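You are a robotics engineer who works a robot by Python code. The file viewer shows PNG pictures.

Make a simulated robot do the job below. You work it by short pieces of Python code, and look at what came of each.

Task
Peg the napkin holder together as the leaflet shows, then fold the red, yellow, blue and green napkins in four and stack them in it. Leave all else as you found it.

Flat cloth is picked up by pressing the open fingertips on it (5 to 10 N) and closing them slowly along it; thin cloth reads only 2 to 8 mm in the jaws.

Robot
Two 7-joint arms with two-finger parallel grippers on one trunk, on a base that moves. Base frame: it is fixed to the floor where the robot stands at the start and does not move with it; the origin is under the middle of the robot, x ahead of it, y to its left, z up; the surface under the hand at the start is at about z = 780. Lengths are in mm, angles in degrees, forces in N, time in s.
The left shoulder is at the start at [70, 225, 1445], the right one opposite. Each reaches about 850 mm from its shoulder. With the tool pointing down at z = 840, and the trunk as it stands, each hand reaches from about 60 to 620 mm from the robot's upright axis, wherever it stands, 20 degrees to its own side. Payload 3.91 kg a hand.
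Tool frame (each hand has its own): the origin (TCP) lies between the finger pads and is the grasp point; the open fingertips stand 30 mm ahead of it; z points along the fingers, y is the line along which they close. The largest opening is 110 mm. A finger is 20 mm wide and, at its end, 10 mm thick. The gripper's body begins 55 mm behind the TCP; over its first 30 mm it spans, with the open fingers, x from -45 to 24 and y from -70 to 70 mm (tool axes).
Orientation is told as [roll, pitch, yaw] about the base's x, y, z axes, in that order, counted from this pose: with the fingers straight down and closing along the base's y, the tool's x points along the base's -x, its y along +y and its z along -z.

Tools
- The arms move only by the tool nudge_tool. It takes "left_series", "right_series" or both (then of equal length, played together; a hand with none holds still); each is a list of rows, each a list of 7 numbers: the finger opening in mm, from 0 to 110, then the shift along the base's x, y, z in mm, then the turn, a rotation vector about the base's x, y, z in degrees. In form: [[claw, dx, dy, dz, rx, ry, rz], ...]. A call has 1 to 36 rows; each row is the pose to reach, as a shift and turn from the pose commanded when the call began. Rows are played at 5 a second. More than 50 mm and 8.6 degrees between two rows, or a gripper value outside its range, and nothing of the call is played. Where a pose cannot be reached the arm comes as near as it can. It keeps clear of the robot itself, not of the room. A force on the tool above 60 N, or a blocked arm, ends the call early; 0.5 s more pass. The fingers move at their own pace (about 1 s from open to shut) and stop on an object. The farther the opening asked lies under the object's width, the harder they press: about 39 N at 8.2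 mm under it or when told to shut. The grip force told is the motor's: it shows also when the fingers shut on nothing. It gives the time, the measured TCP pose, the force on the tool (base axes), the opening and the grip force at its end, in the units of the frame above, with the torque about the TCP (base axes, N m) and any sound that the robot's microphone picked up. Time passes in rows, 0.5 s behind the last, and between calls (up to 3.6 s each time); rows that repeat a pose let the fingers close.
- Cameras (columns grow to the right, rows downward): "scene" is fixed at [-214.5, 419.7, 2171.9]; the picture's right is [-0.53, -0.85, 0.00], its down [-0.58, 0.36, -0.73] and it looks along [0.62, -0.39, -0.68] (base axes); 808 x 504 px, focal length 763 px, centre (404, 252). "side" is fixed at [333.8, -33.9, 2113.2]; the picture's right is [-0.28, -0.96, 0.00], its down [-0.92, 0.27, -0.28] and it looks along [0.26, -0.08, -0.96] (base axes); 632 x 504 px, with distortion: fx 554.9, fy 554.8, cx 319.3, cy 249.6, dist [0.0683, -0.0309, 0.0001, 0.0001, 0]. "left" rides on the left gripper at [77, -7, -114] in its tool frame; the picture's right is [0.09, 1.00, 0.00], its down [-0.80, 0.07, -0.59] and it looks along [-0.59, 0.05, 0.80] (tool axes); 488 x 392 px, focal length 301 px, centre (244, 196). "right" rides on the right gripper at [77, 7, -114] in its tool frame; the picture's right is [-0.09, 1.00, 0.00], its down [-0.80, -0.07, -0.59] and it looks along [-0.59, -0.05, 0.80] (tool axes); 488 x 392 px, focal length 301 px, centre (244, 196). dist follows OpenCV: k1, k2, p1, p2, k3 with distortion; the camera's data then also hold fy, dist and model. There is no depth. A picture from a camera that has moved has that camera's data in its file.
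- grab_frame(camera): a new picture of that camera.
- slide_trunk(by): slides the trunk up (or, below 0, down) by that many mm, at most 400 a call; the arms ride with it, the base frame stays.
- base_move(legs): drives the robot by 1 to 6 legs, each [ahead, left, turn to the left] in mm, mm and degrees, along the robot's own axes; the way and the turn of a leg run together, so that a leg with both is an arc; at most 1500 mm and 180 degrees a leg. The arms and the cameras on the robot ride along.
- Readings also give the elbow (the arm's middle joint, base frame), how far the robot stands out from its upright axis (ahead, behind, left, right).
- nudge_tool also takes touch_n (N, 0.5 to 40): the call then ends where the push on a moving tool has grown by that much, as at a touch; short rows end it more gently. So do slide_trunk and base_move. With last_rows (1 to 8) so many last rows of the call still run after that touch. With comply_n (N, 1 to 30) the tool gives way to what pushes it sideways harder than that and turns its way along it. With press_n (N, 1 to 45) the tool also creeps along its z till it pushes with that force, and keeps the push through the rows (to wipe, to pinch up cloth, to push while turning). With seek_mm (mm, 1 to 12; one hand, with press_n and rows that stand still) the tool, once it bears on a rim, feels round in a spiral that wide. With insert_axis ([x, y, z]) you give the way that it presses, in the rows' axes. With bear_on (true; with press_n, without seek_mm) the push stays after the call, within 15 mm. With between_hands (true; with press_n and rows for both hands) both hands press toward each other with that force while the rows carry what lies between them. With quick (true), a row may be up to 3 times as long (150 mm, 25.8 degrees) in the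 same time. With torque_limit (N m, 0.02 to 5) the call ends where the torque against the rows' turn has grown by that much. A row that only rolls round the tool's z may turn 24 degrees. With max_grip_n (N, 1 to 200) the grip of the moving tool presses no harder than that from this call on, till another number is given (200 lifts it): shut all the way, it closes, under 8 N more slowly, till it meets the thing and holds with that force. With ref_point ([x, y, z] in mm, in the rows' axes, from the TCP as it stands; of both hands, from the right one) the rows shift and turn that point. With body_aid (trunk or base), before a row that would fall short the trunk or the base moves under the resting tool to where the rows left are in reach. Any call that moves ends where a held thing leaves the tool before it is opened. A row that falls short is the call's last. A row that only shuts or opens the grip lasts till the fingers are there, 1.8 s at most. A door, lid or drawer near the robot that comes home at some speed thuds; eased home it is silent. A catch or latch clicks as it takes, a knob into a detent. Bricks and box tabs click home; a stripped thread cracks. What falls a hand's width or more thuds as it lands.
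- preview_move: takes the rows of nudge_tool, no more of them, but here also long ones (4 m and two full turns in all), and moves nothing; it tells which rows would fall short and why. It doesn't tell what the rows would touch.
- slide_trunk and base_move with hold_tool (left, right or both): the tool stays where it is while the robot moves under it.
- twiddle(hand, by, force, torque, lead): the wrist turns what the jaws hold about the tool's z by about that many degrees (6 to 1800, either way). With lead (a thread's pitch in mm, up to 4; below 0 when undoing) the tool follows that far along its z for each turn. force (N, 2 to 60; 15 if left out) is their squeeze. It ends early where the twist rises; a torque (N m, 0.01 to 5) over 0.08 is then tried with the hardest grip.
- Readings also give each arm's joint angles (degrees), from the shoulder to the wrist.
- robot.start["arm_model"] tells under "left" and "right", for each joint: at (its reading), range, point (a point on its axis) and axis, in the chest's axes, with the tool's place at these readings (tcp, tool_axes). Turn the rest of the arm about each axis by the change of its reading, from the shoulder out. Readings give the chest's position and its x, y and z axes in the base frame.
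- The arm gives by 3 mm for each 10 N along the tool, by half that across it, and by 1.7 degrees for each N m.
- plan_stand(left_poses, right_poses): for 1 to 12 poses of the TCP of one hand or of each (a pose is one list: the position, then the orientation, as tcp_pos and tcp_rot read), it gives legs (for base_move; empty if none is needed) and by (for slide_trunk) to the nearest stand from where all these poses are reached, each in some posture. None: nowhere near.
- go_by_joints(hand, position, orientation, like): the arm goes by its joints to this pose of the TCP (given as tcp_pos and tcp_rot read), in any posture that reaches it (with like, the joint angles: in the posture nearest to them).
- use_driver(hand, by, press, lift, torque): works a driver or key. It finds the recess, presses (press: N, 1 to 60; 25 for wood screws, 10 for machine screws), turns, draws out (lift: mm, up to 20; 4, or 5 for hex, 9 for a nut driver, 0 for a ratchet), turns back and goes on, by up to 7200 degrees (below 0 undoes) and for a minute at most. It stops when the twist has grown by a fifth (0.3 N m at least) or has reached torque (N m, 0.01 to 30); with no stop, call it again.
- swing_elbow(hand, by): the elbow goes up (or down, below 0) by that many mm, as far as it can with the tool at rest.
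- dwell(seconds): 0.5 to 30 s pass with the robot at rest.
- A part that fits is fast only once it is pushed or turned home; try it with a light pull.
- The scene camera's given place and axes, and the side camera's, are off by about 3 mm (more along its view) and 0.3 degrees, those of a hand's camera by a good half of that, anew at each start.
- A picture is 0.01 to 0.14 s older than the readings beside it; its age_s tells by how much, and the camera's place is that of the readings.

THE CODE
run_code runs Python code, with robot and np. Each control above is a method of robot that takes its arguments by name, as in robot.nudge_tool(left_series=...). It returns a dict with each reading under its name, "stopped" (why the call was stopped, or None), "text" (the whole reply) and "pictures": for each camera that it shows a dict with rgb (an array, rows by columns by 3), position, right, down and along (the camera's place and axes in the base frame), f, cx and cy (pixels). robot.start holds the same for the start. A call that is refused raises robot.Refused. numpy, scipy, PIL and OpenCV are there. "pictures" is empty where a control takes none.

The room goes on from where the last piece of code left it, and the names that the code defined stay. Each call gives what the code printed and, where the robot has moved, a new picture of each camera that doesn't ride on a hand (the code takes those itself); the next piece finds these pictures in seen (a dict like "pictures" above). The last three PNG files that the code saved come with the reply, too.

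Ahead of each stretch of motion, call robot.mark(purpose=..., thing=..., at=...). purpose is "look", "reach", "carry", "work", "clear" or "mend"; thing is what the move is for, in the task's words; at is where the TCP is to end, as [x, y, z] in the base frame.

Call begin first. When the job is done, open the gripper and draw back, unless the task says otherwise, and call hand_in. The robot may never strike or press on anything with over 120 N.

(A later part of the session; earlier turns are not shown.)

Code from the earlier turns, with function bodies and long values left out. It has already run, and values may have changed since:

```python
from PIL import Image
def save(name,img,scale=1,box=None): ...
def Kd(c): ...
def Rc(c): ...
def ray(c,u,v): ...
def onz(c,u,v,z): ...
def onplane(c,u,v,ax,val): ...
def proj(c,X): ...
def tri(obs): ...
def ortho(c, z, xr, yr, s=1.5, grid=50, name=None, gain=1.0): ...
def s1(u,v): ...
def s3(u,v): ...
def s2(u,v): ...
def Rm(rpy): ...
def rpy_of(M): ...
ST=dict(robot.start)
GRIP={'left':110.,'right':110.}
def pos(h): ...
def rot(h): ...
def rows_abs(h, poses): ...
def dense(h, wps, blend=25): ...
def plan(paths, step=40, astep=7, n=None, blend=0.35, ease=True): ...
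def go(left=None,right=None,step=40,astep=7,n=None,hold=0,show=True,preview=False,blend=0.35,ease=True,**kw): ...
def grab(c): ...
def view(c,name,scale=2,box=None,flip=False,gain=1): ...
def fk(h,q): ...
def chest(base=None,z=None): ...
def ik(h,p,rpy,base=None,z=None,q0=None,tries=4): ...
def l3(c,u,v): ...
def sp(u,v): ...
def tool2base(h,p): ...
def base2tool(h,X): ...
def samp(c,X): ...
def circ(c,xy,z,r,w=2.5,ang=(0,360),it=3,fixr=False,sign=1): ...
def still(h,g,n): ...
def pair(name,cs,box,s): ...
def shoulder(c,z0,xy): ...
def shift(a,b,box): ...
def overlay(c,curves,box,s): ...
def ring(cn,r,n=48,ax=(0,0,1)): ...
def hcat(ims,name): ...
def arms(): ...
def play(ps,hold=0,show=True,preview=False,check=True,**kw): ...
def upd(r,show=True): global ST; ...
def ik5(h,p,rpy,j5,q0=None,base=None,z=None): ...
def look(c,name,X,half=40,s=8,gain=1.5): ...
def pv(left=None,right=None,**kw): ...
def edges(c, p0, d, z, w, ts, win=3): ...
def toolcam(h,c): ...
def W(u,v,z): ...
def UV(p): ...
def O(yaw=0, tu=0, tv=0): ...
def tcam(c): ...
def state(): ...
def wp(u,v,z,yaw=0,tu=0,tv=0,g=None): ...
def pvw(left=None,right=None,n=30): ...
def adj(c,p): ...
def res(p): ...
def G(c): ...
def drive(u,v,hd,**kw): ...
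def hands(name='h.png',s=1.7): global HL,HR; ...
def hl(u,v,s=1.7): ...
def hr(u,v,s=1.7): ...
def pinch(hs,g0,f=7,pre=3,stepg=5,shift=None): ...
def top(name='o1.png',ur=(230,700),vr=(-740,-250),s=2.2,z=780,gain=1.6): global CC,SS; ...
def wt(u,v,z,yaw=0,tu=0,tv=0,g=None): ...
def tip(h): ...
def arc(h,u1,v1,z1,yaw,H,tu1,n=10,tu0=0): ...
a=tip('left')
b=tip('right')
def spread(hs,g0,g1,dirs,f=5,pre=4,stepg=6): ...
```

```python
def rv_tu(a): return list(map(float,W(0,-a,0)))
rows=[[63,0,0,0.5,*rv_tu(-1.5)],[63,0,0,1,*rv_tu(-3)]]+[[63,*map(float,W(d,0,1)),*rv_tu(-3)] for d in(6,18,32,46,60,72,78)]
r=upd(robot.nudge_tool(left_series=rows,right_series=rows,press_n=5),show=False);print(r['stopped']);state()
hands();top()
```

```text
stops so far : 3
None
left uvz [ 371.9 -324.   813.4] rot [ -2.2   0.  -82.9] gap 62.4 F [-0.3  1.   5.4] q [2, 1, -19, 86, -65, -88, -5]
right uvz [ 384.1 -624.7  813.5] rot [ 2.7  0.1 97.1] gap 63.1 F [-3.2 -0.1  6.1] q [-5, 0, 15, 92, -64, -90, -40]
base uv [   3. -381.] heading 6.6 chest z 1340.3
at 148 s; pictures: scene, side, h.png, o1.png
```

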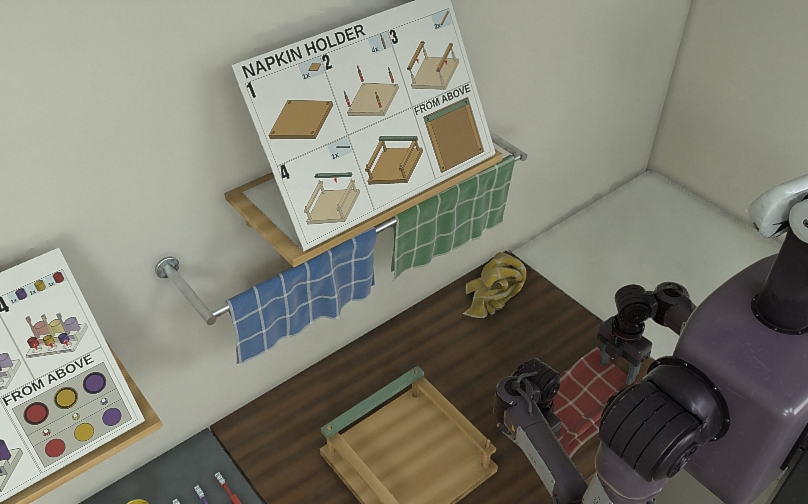

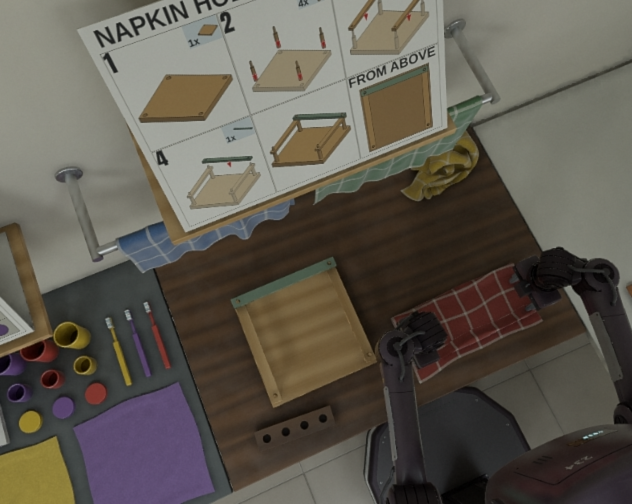

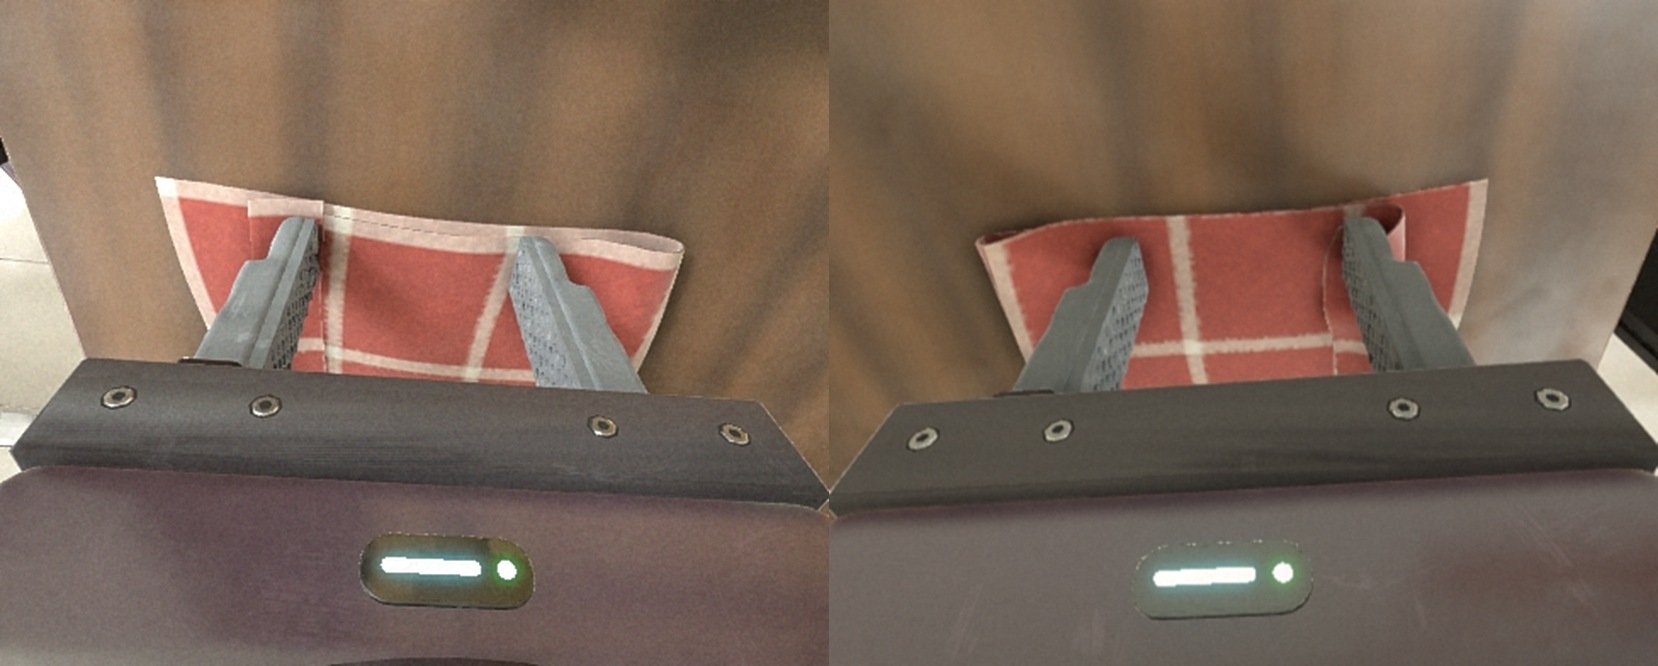

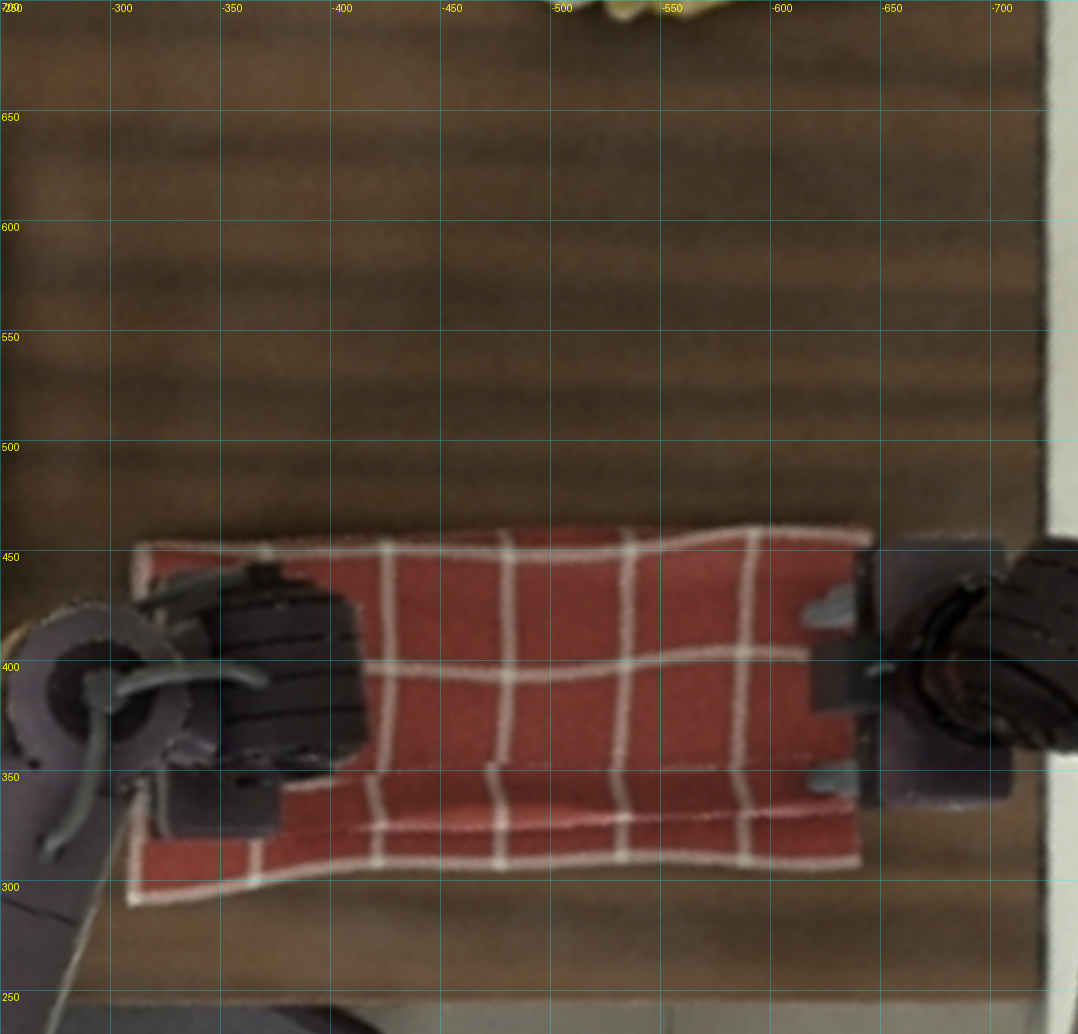

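```python
def tilt(h):
    z=UV(Rm(rot(h))[:,2]);return round(float(np.degrees(np.arctan2(z[0],-z[2]))),2),round(float(np.degrees(np.arctan2(z[1],-z[2]))),2)
print([ (tilt(h),UV(ST[h+'_moment']).round(2)) for h in('left','right')])
rowsL=[[63,0,0,0,*rv_tu(-0.6-tilt('left')[0])]]*6;rowsR=[[63,0,0,0,*rv_tu(-0.6-tilt('right')[0])]]*6
r=upd(robot.nudge_tool(left_series=rowsL,right_series=rowsR,press_n=16),show=False);print(r['stopped']);state()
print([ (tilt(h),UV(ST[h+'_moment']).round(2)) for h in('left','right')])
hands()
```

```text
[((-2.2, -0.0), array([-0.27, -0.03,  0.06])), ((-2.7, -0.1), array([ 0.22, -0.5 ,  0.  ]))]
   stops so far : 3
None
left uvz [ 372.5 -324.3  812.2] rot [ -0.5   0.  -82.9] gap 62.4 F [-0.9  0.8 14.9] q [2, 3, -23, 86, -63, -85, -4]
right uvz [ 384.  -624.7  811.9] rot [ 0.4  0.2 97.1] gap 63.1 F [-1.   2.2 15.9] q [-6, 3, 12, 93, -63, -85, -39]
base uv [   2. -381.] heading 6.6 chest z 1340.3
[((-0.5, -0.0), array([-0.2 , -0.15,  0.06])), ((-0.4, -0.2), array([-0.06, -0.05,  0.11]))]
at 149 s; pictures: scene, side, h.png
```

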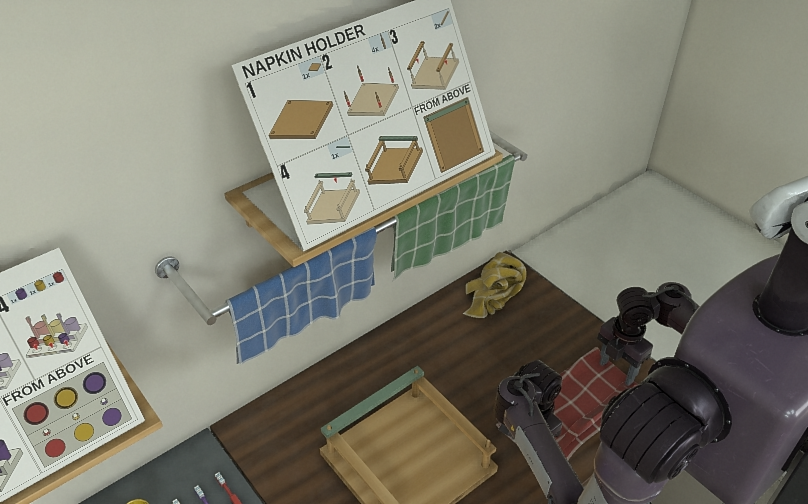

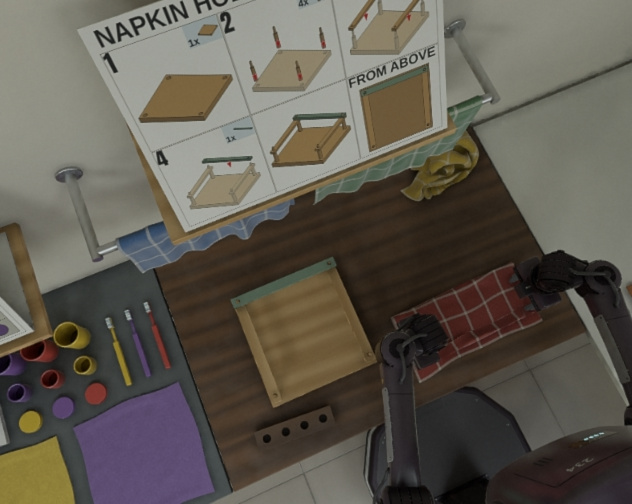

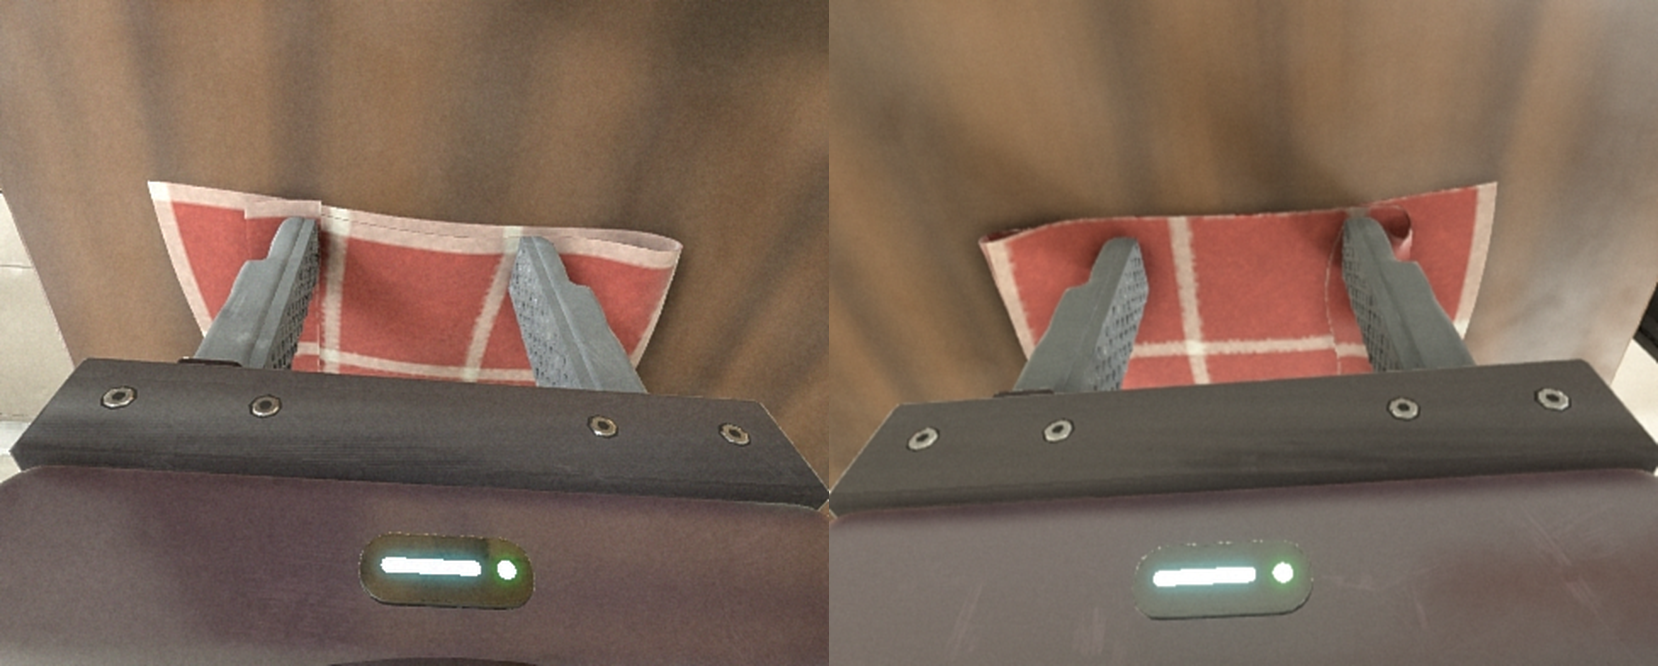

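```python
spread(['left','right'],63,110,{'left':(-1,0,0),'right':(-1,0,0)},f=14,pre=1,stepg=5.85)
print([ (tilt(h),UV(ST[h+'_moment']).round(2)) for h in('left','right')])
hands();top()
```

```text
stops so far : 3
None
left uvz [ 351.7 -324.5  811.7] rot [  0.2  -0.2 -83. ] gap 110.0 F [ 3.7  0.8 13.1] q [-1, 6, -25, 91, -62, -84, -2]
right uvz [ 363.6 -624.3  811.4] rot [-0.2  0.2 97. ] gap 109.7 F [ 3.6 -0.3 12.4] q [-11, 4, 11, 97, -63, -84, -38]
base uv [   3. -381.] heading 6.6 chest z 1340.3
[((0.2, -0.2), array([-0.06, -0.45,  0.04])), ((0.2, -0.2), array([ 0.27, -0.45,  0.05]))]
at 152 s; pictures: scene, side, h.png, o1.png
```

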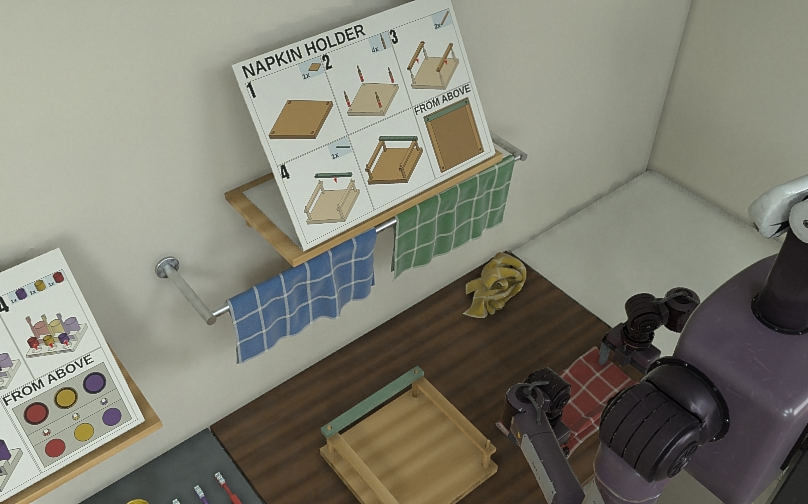

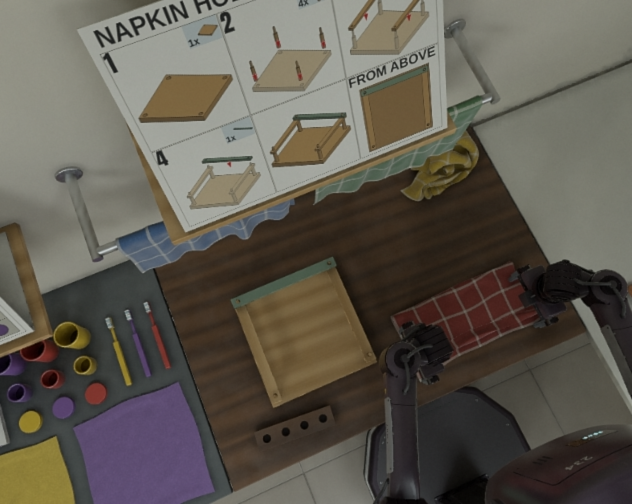

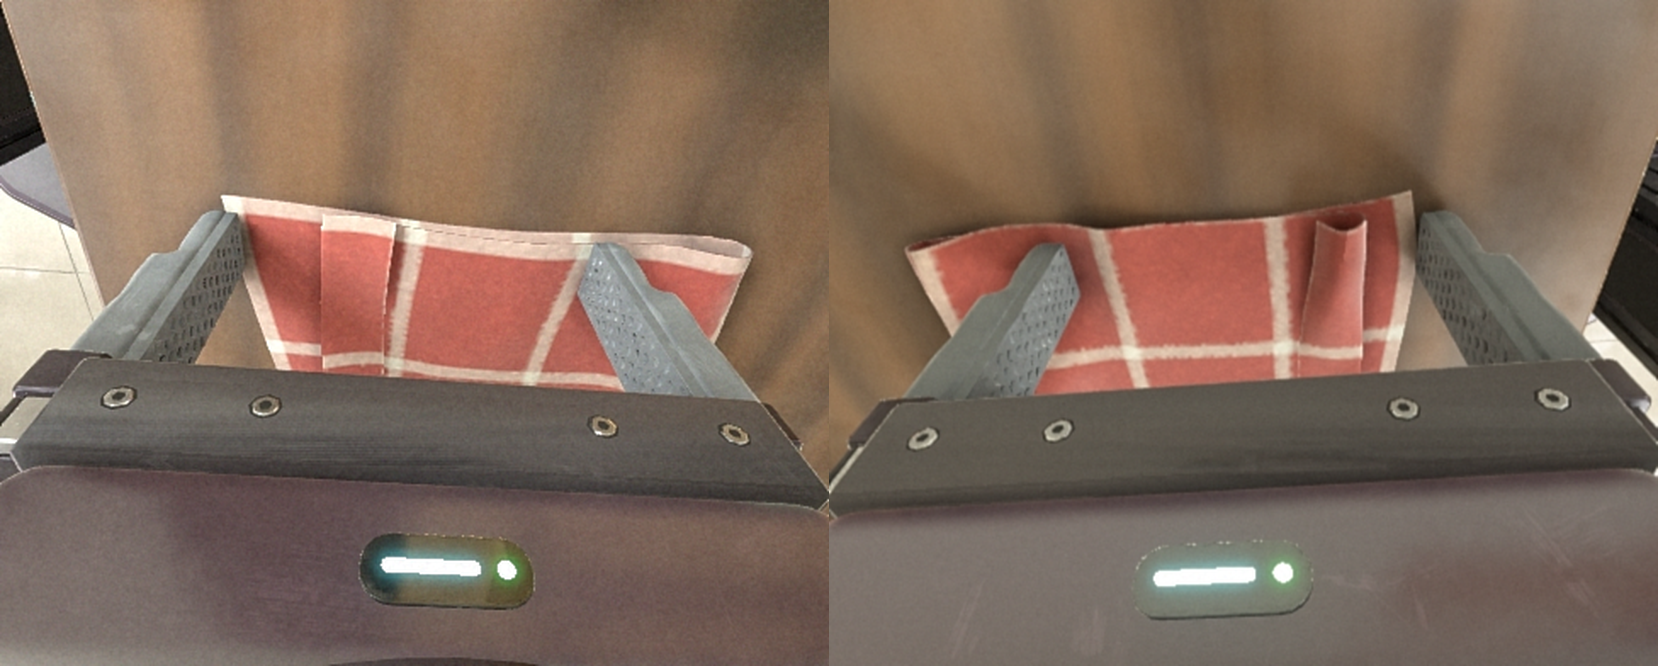

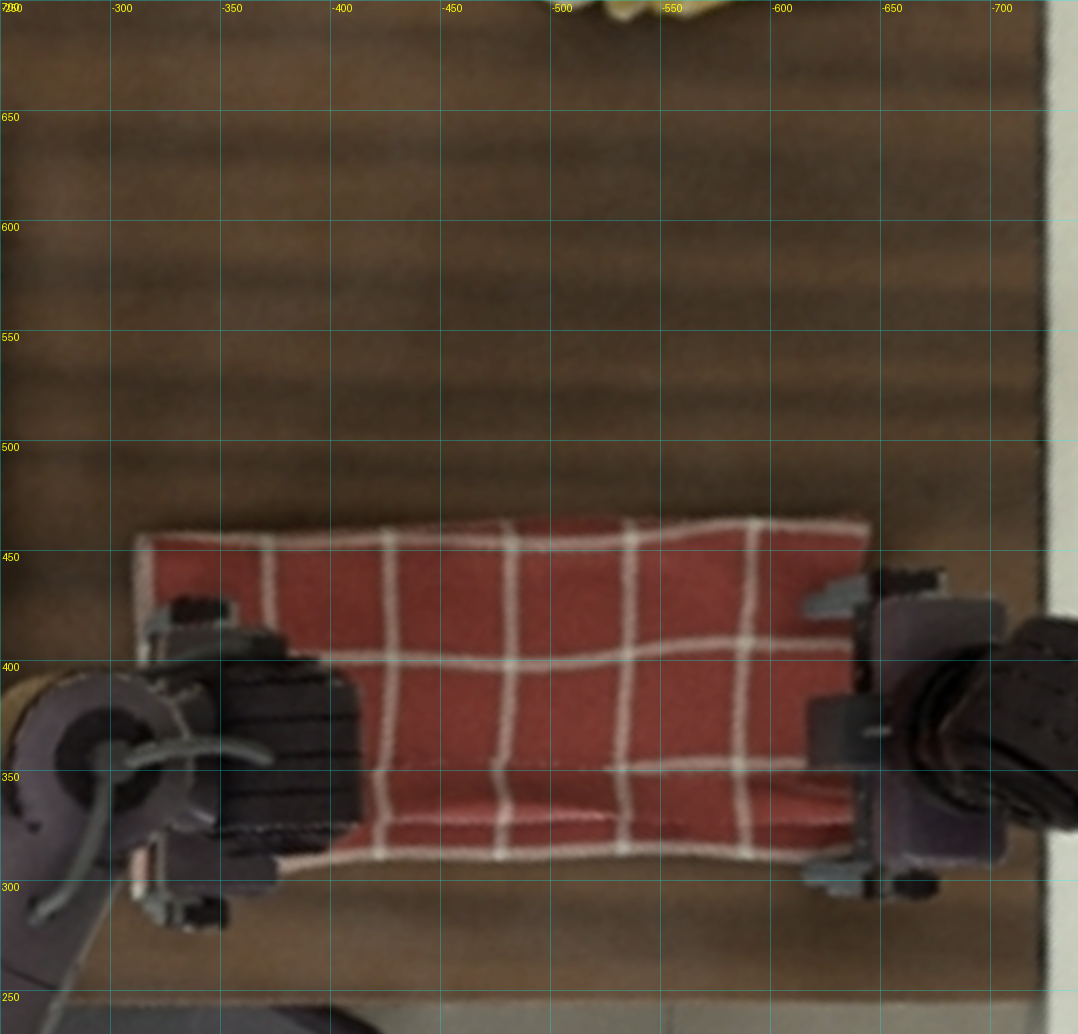

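```python
def pairw(cu,cv,phi,z,half=65,lean=0,g=None,lfar=True):
    # two fingertip poses on the line through (cu,cv) at angle phi from +u; fingers close across that line
    c=np.array([np.cos(np.radians(phi)),np.sin(np.radians(phi))])
    sgn=1 if lfar else -1
    a=np.array([cu,cv])+sgn*half*c;b=np.array([cu,cv])-sgn*half*c
    if lfar: return wt(*a,z,phi-180,-lean*c[0],-lean*c[1],g),wt(*b,z,phi,lean*c[0],lean*c[1],g)
    return wt(*a,z,phi,lean*c[0],lean*c[1],g),wt(*b,z,phi+180,-lean*c[0],-lean*c[1],g)
for phi in(20,30,45,-20,-30,-45):
  for lean in(0,8):
    lf=phi>0
    a0,b0=pairw(400,-470,np.sign(phi)*70,830,130,0,40,lf);a1,b1=pairw(400,-470,phi,830,75,lean,40,lf);a2,b2=pairw(400,-470,phi,782,65,lean,40,lf)
    print(phi,lean,pvw(left=[a0,a1,a2],right=[b0,b1,b2],n=24)[:130])
print(pvw(left=[wt(258,-324,782,-90)],right=[wt(258,-624,782,90)],n=10))
```

```text
20 0 every row is in reach
20 8 left hand would fall short: row 12, 13, 14, 15, 16, 17, 18, 19, 20, 21, 22, 23, 24 (row 12: the arm would meet the robot's body; s
30 0 every row is in reach
30 8 left hand would fall short: row 13, 14, 15, 16, 17, 18, 19, 20, 21, 22, 23, 24 (row 13: the arm would meet the robot's body; short
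45 0 every row is in reach
45 8 left hand would fall short: row 15, 16, 17, 18, 19, 20, 21, 22, 23, 24 (row 15: the arm would meet the robot's body; short by 6.0 
-20 0 every row is in reach
-20 8 every row is in reach
-30 0 every row is in reach
-30 8 every row is in reach
-45 0 every row is in reach
-45 8 every row is in reach
every row is in reach
at 152 s; pictures: scene, side
```

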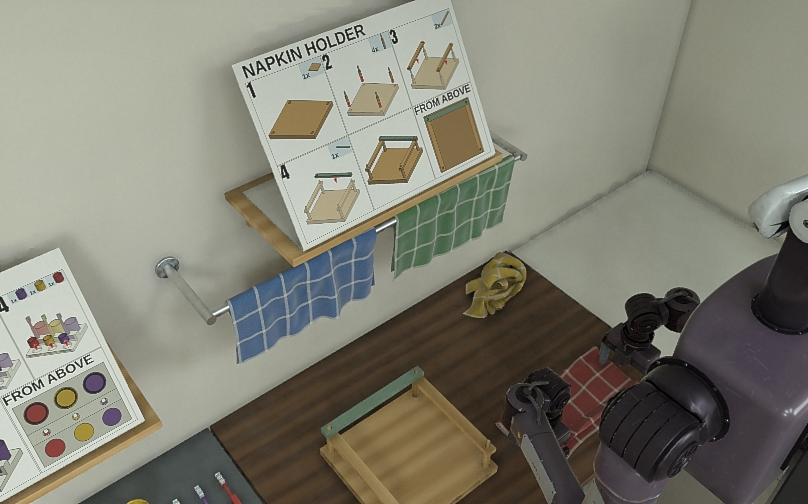

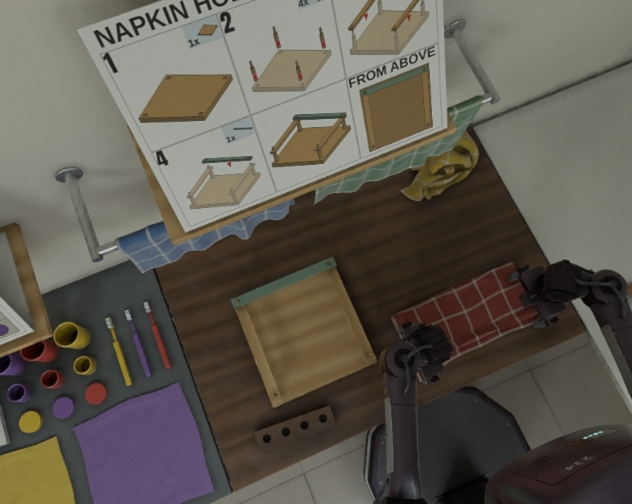

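```python
robot.mark(purpose='mend',thing='red napkin',at=list(W(275,-324,812)))
def unload(hs,g=None,dz=8):
    upd(robot.nudge_tool(**{h+'_series':[[GRIP[h] if g is None else g,0,0,dz,0,0,0]] for h in hs}),show=False)
go(left=[wt(356,-324,808,-90,0,0,100),wt(425,-326,806,-90,0,0,12),wt(430,-326,792,-90,0,0,12)],right=[wt(368,-624,808,90,0,0,100),wt(431,-622,806,90,0,0,12),wt(436,-622,792,90,0,0,12)],step=18,show=False,hold=1)
state()
def dragrows(h,targets,g,pre=3):
    a=tip(h);return [[g,0,0,0,0,0,0]]*pre+[[g,*map(float,W(t[0]-a[0],t[1]-a[1],0)),0,0,float(t[2]) if len(t)>2 else 0] for t in targets]
f=np.array([.04,.13,.25,.37,.49,.61,.73,.85,.95,1,1])
a=tip('left');b=tip('right')
r=upd(robot.nudge_tool(left_series=dragrows('left',[(a[0]+(272-a[0])*x,a[1]) for x in f],12,4),right_series=dragrows('right',[(b[0]+(272-b[0])*x,b[1]) for x in f],12,4),press_n=6),show=False);print(r['stopped']);state()
hands();top(ur=(130,500));view(CC,'s2.png',5,(500,380,700,504))
```

```text
stops so far : 3
left uvz [ 427.4 -325.8  815.3] rot [ -1.5   0.3 -83.1] gap 11.8 F [-0.5  0.9 -0.7] q [11, 0, -20, 77, -62, -86, -9]
right uvz [ 433.  -622.8  815.2] rot [ 1.4 -0.4 96.9] gap 12.3 F [-0.5 -1.7  0.5] q [3, 3, 12, 84, -61, -88, -40]
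base uv [   3. -381.] heading 6.6 chest z 1340.2
   stops so far : 3
None
left uvz [ 273.7 -325.7  812.1] rot [ -1.    0.2 -83.1] gap 12.0 F [3.4 2.  7.6] q [-11, 11, -30, 102, -60, -85, 2]
right uvz [ 274.1 -622.6  811.9] rot [ 0.9 -0.3 96.9] gap 12.3 F [2.2 0.3 5.2] q [-27, 5, 12, 110, -64, -79, -35]
base uv [   3. -381.] heading 6.6 chest z 1340.3
at 158 s; pictures: scene, side, h.png, o1.png, s2.png
```

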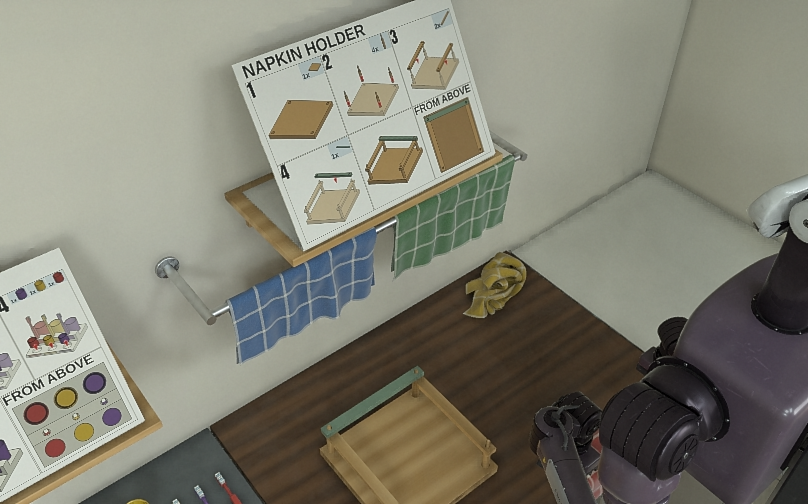

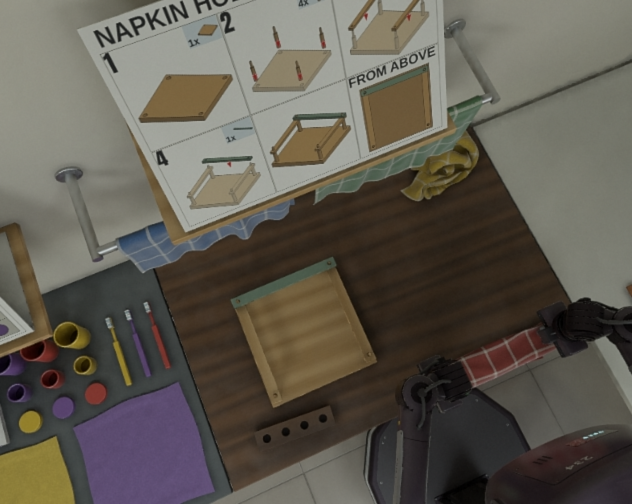

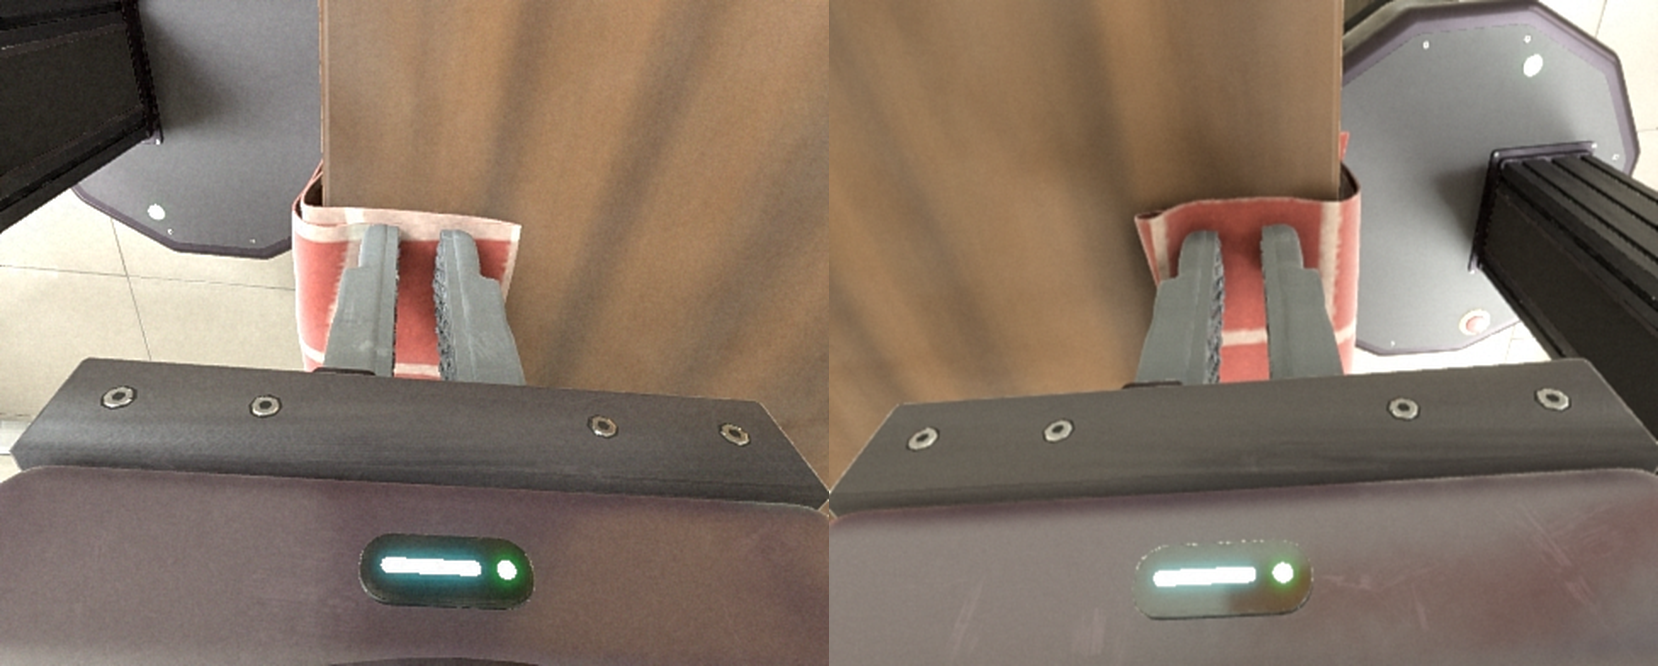

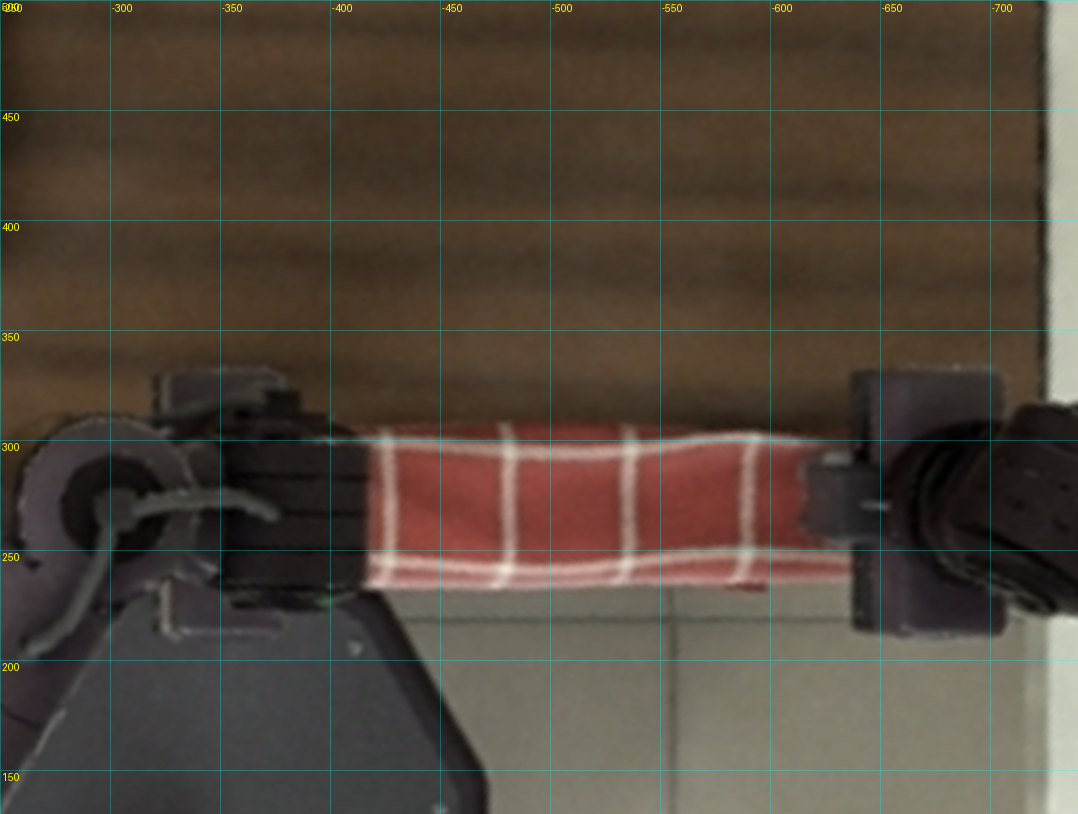

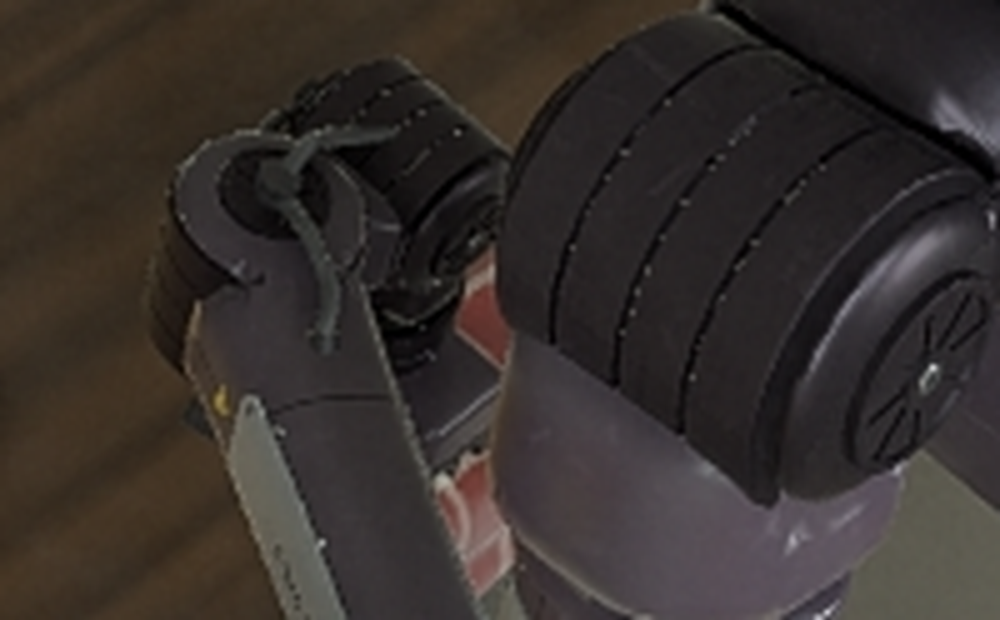

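```python
a=tip('left');b=tip('right');hw=(a[1]-b[1])/2;cv=(a[1]+b[1])/2
TL=[];TR=[]
for cu,ph in[(280,0),(295,0),(315,0),(335,0),(355,0),(375,0),(395,-2),(412,-6),(428,-11),(442,-16),(452,-19),(455,-20),(455,-20)]:
    s_,c_=np.sin(np.radians(-ph)),np.cos(np.radians(ph))
    TL.append((cu+hw*s_,cv-0.4*(cu-375)*(cu>375)*0.3+hw*c_,ph));TR.append((cu-hw*s_,cv-0.4*(cu-375)*(cu>375)*0.3-hw*c_,ph))
rl=dragrows('left',TL,12,0);rr=dragrows('right',TR,12,0)
print(robot.preview_move(left_series=rl,right_series=rr)['text'])
r=upd(robot.nudge_tool(left_series=rl,right_series=rr,press_n=6),show=False);print(r['stopped']);state()
hands();top()
```

```text
every row is in reach
   stops so far : 3
None
left uvz [ 505.1 -344.7  812.2] rot [  -1.3    0.5 -103.1] gap 11.6 F [-1.9  1.1  5.6] q [30, -1, -29, 53, -58, -74, -28]
right uvz [ 403.1 -623.6  812. ] rot [ 1.3  0.  77.1] gap 12.2 F [-1.2 -1.   6.9] q [-4, 1, 12, 91, -54, -88, -29]
base uv [   3. -381.] heading 6.6 chest z 1340.2
at 162 s; pictures: scene, side, h.png, o1.png
```

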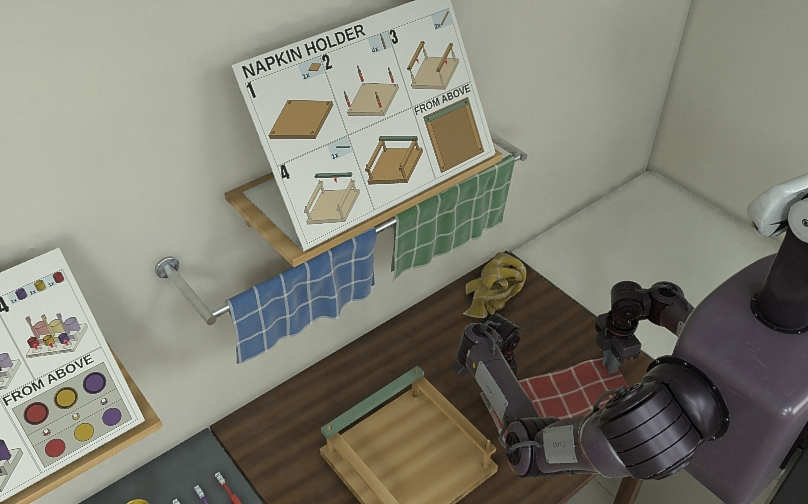

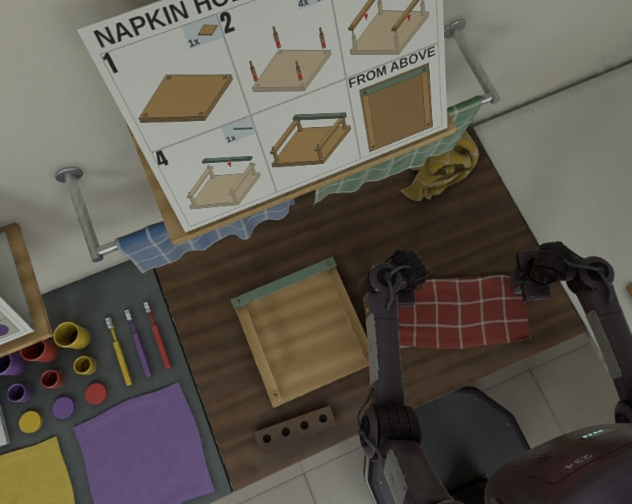

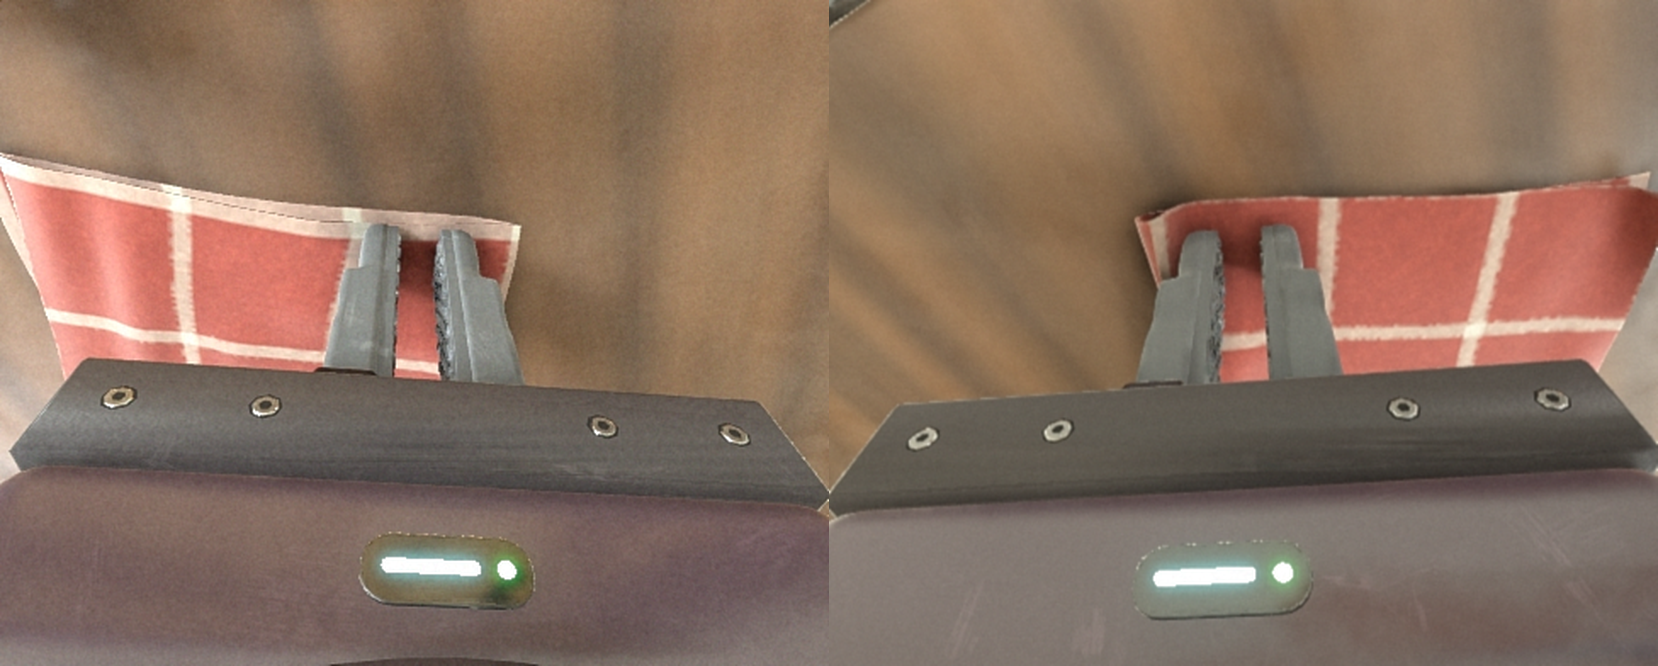

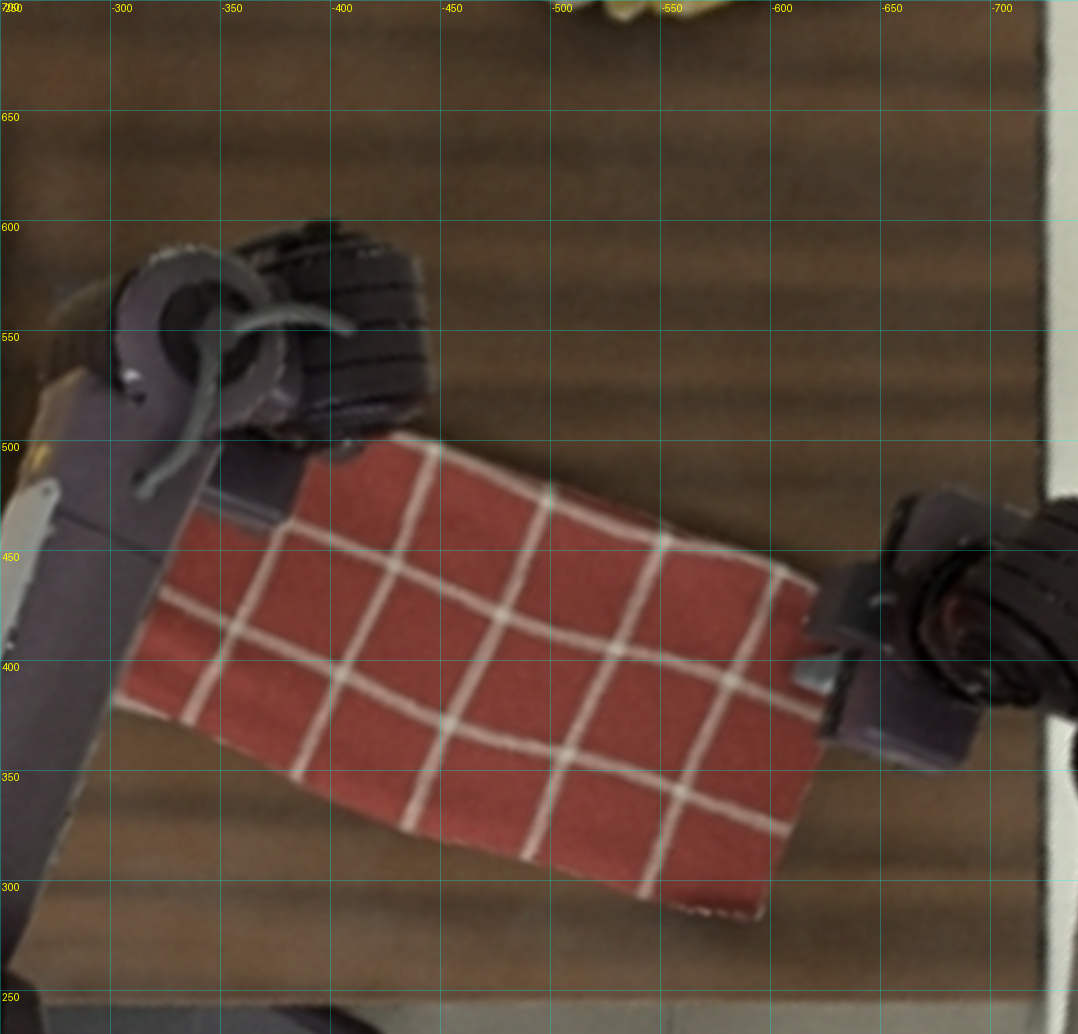

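```python
cu,cv,ph=401.5,-465.2,-22.5
a1,b1=pairw(cu,cv,ph,806,66,0,44,False);a2,b2=pairw(cu,cv,ph,792,63,0,44,False)
robot.mark(purpose='reach',thing='red napkin',at=list(a2[0]))
go(left=[wt(500,-347,808,-105,0,0,20),wt(380,-385,815,-45,0,0,44),a1,a2],right=[wt(408,-620,808,75,0,0,20),wt(462,-550,815,135,0,0,44),b1,b2],step=30,astep=7.5,show=False,hold=1)
state();hands()
```

```text
stops so far : 3
left uvz [ 343.2 -440.5  819.9] rot [  0.    0.  -15.1] gap 44.9 F [-0.1  1.3  0.2] q [3, -2, -44, 86, -22, -88, 44]
right uvz [ 460.  -489.8  819.2] rot [  0.   -0.3 164.3] gap 44.3 F [ 0.5 -1.1  0. ] q [14, 3, -13, 75, -67, -83, -79]
base uv [   3. -381.] heading 6.6 chest z 1339.6
at 165 s; pictures: scene, side, h.png
```

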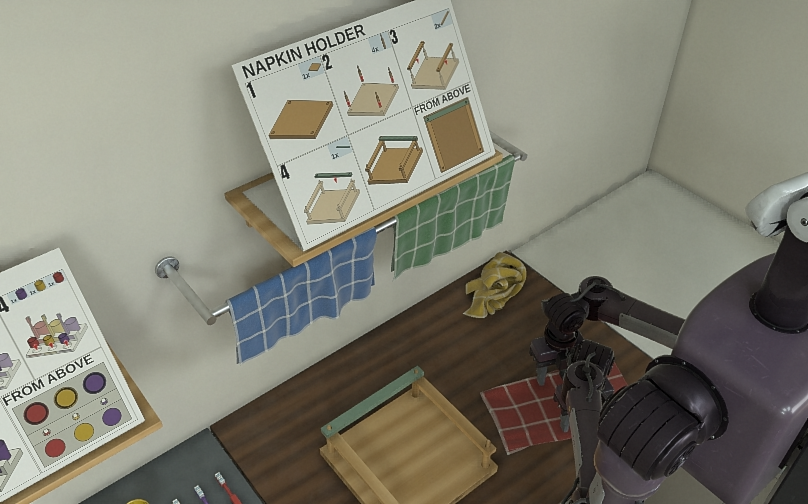

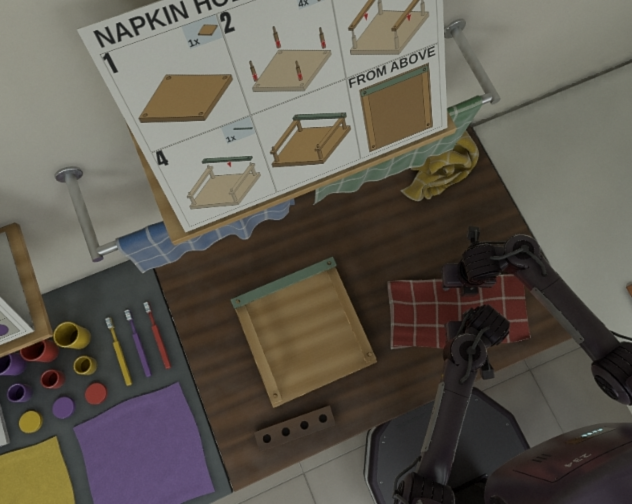

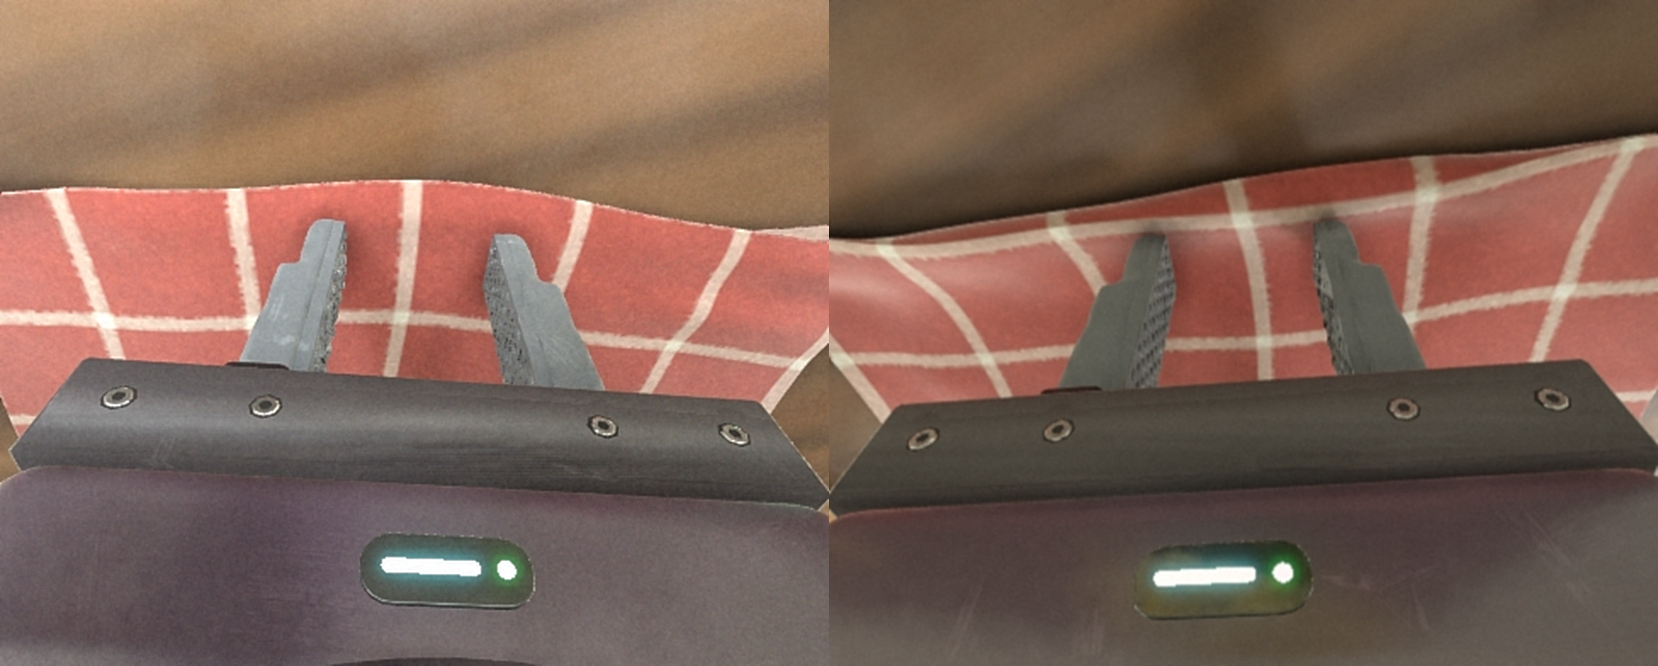

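```python
robot.mark(purpose='work',thing='red napkin',at=list(W(343,-440,812)))
pinch(['left','right'],44,f=9,pre=5,stepg=4.9)
hands();top()
```

```text
stops so far : 3
stopped in row 13 (left hand): the held thing left the tool; the commanded pose is now the measured one
left uvz [ 345.6 -441.8  812.2] rot [ -0.2  -0.3 -15.5] gap 4.2 F [-0.7  1.9  1.1] q [3, -2, -44, 84, -21, -86, 43]
right uvz [ 461.9 -488.7  811.6] rot [-4.000e-01 -1.000e-01  1.646e+02] gap 4.5 F [-1.   0.8  2.1] q [14, 5, -16, 73, -64, -80, -80]
base uv [   3. -381.] heading 6.6 chest z 1339.4
at 171 s; pictures: scene, side, h.png, o1.png
```

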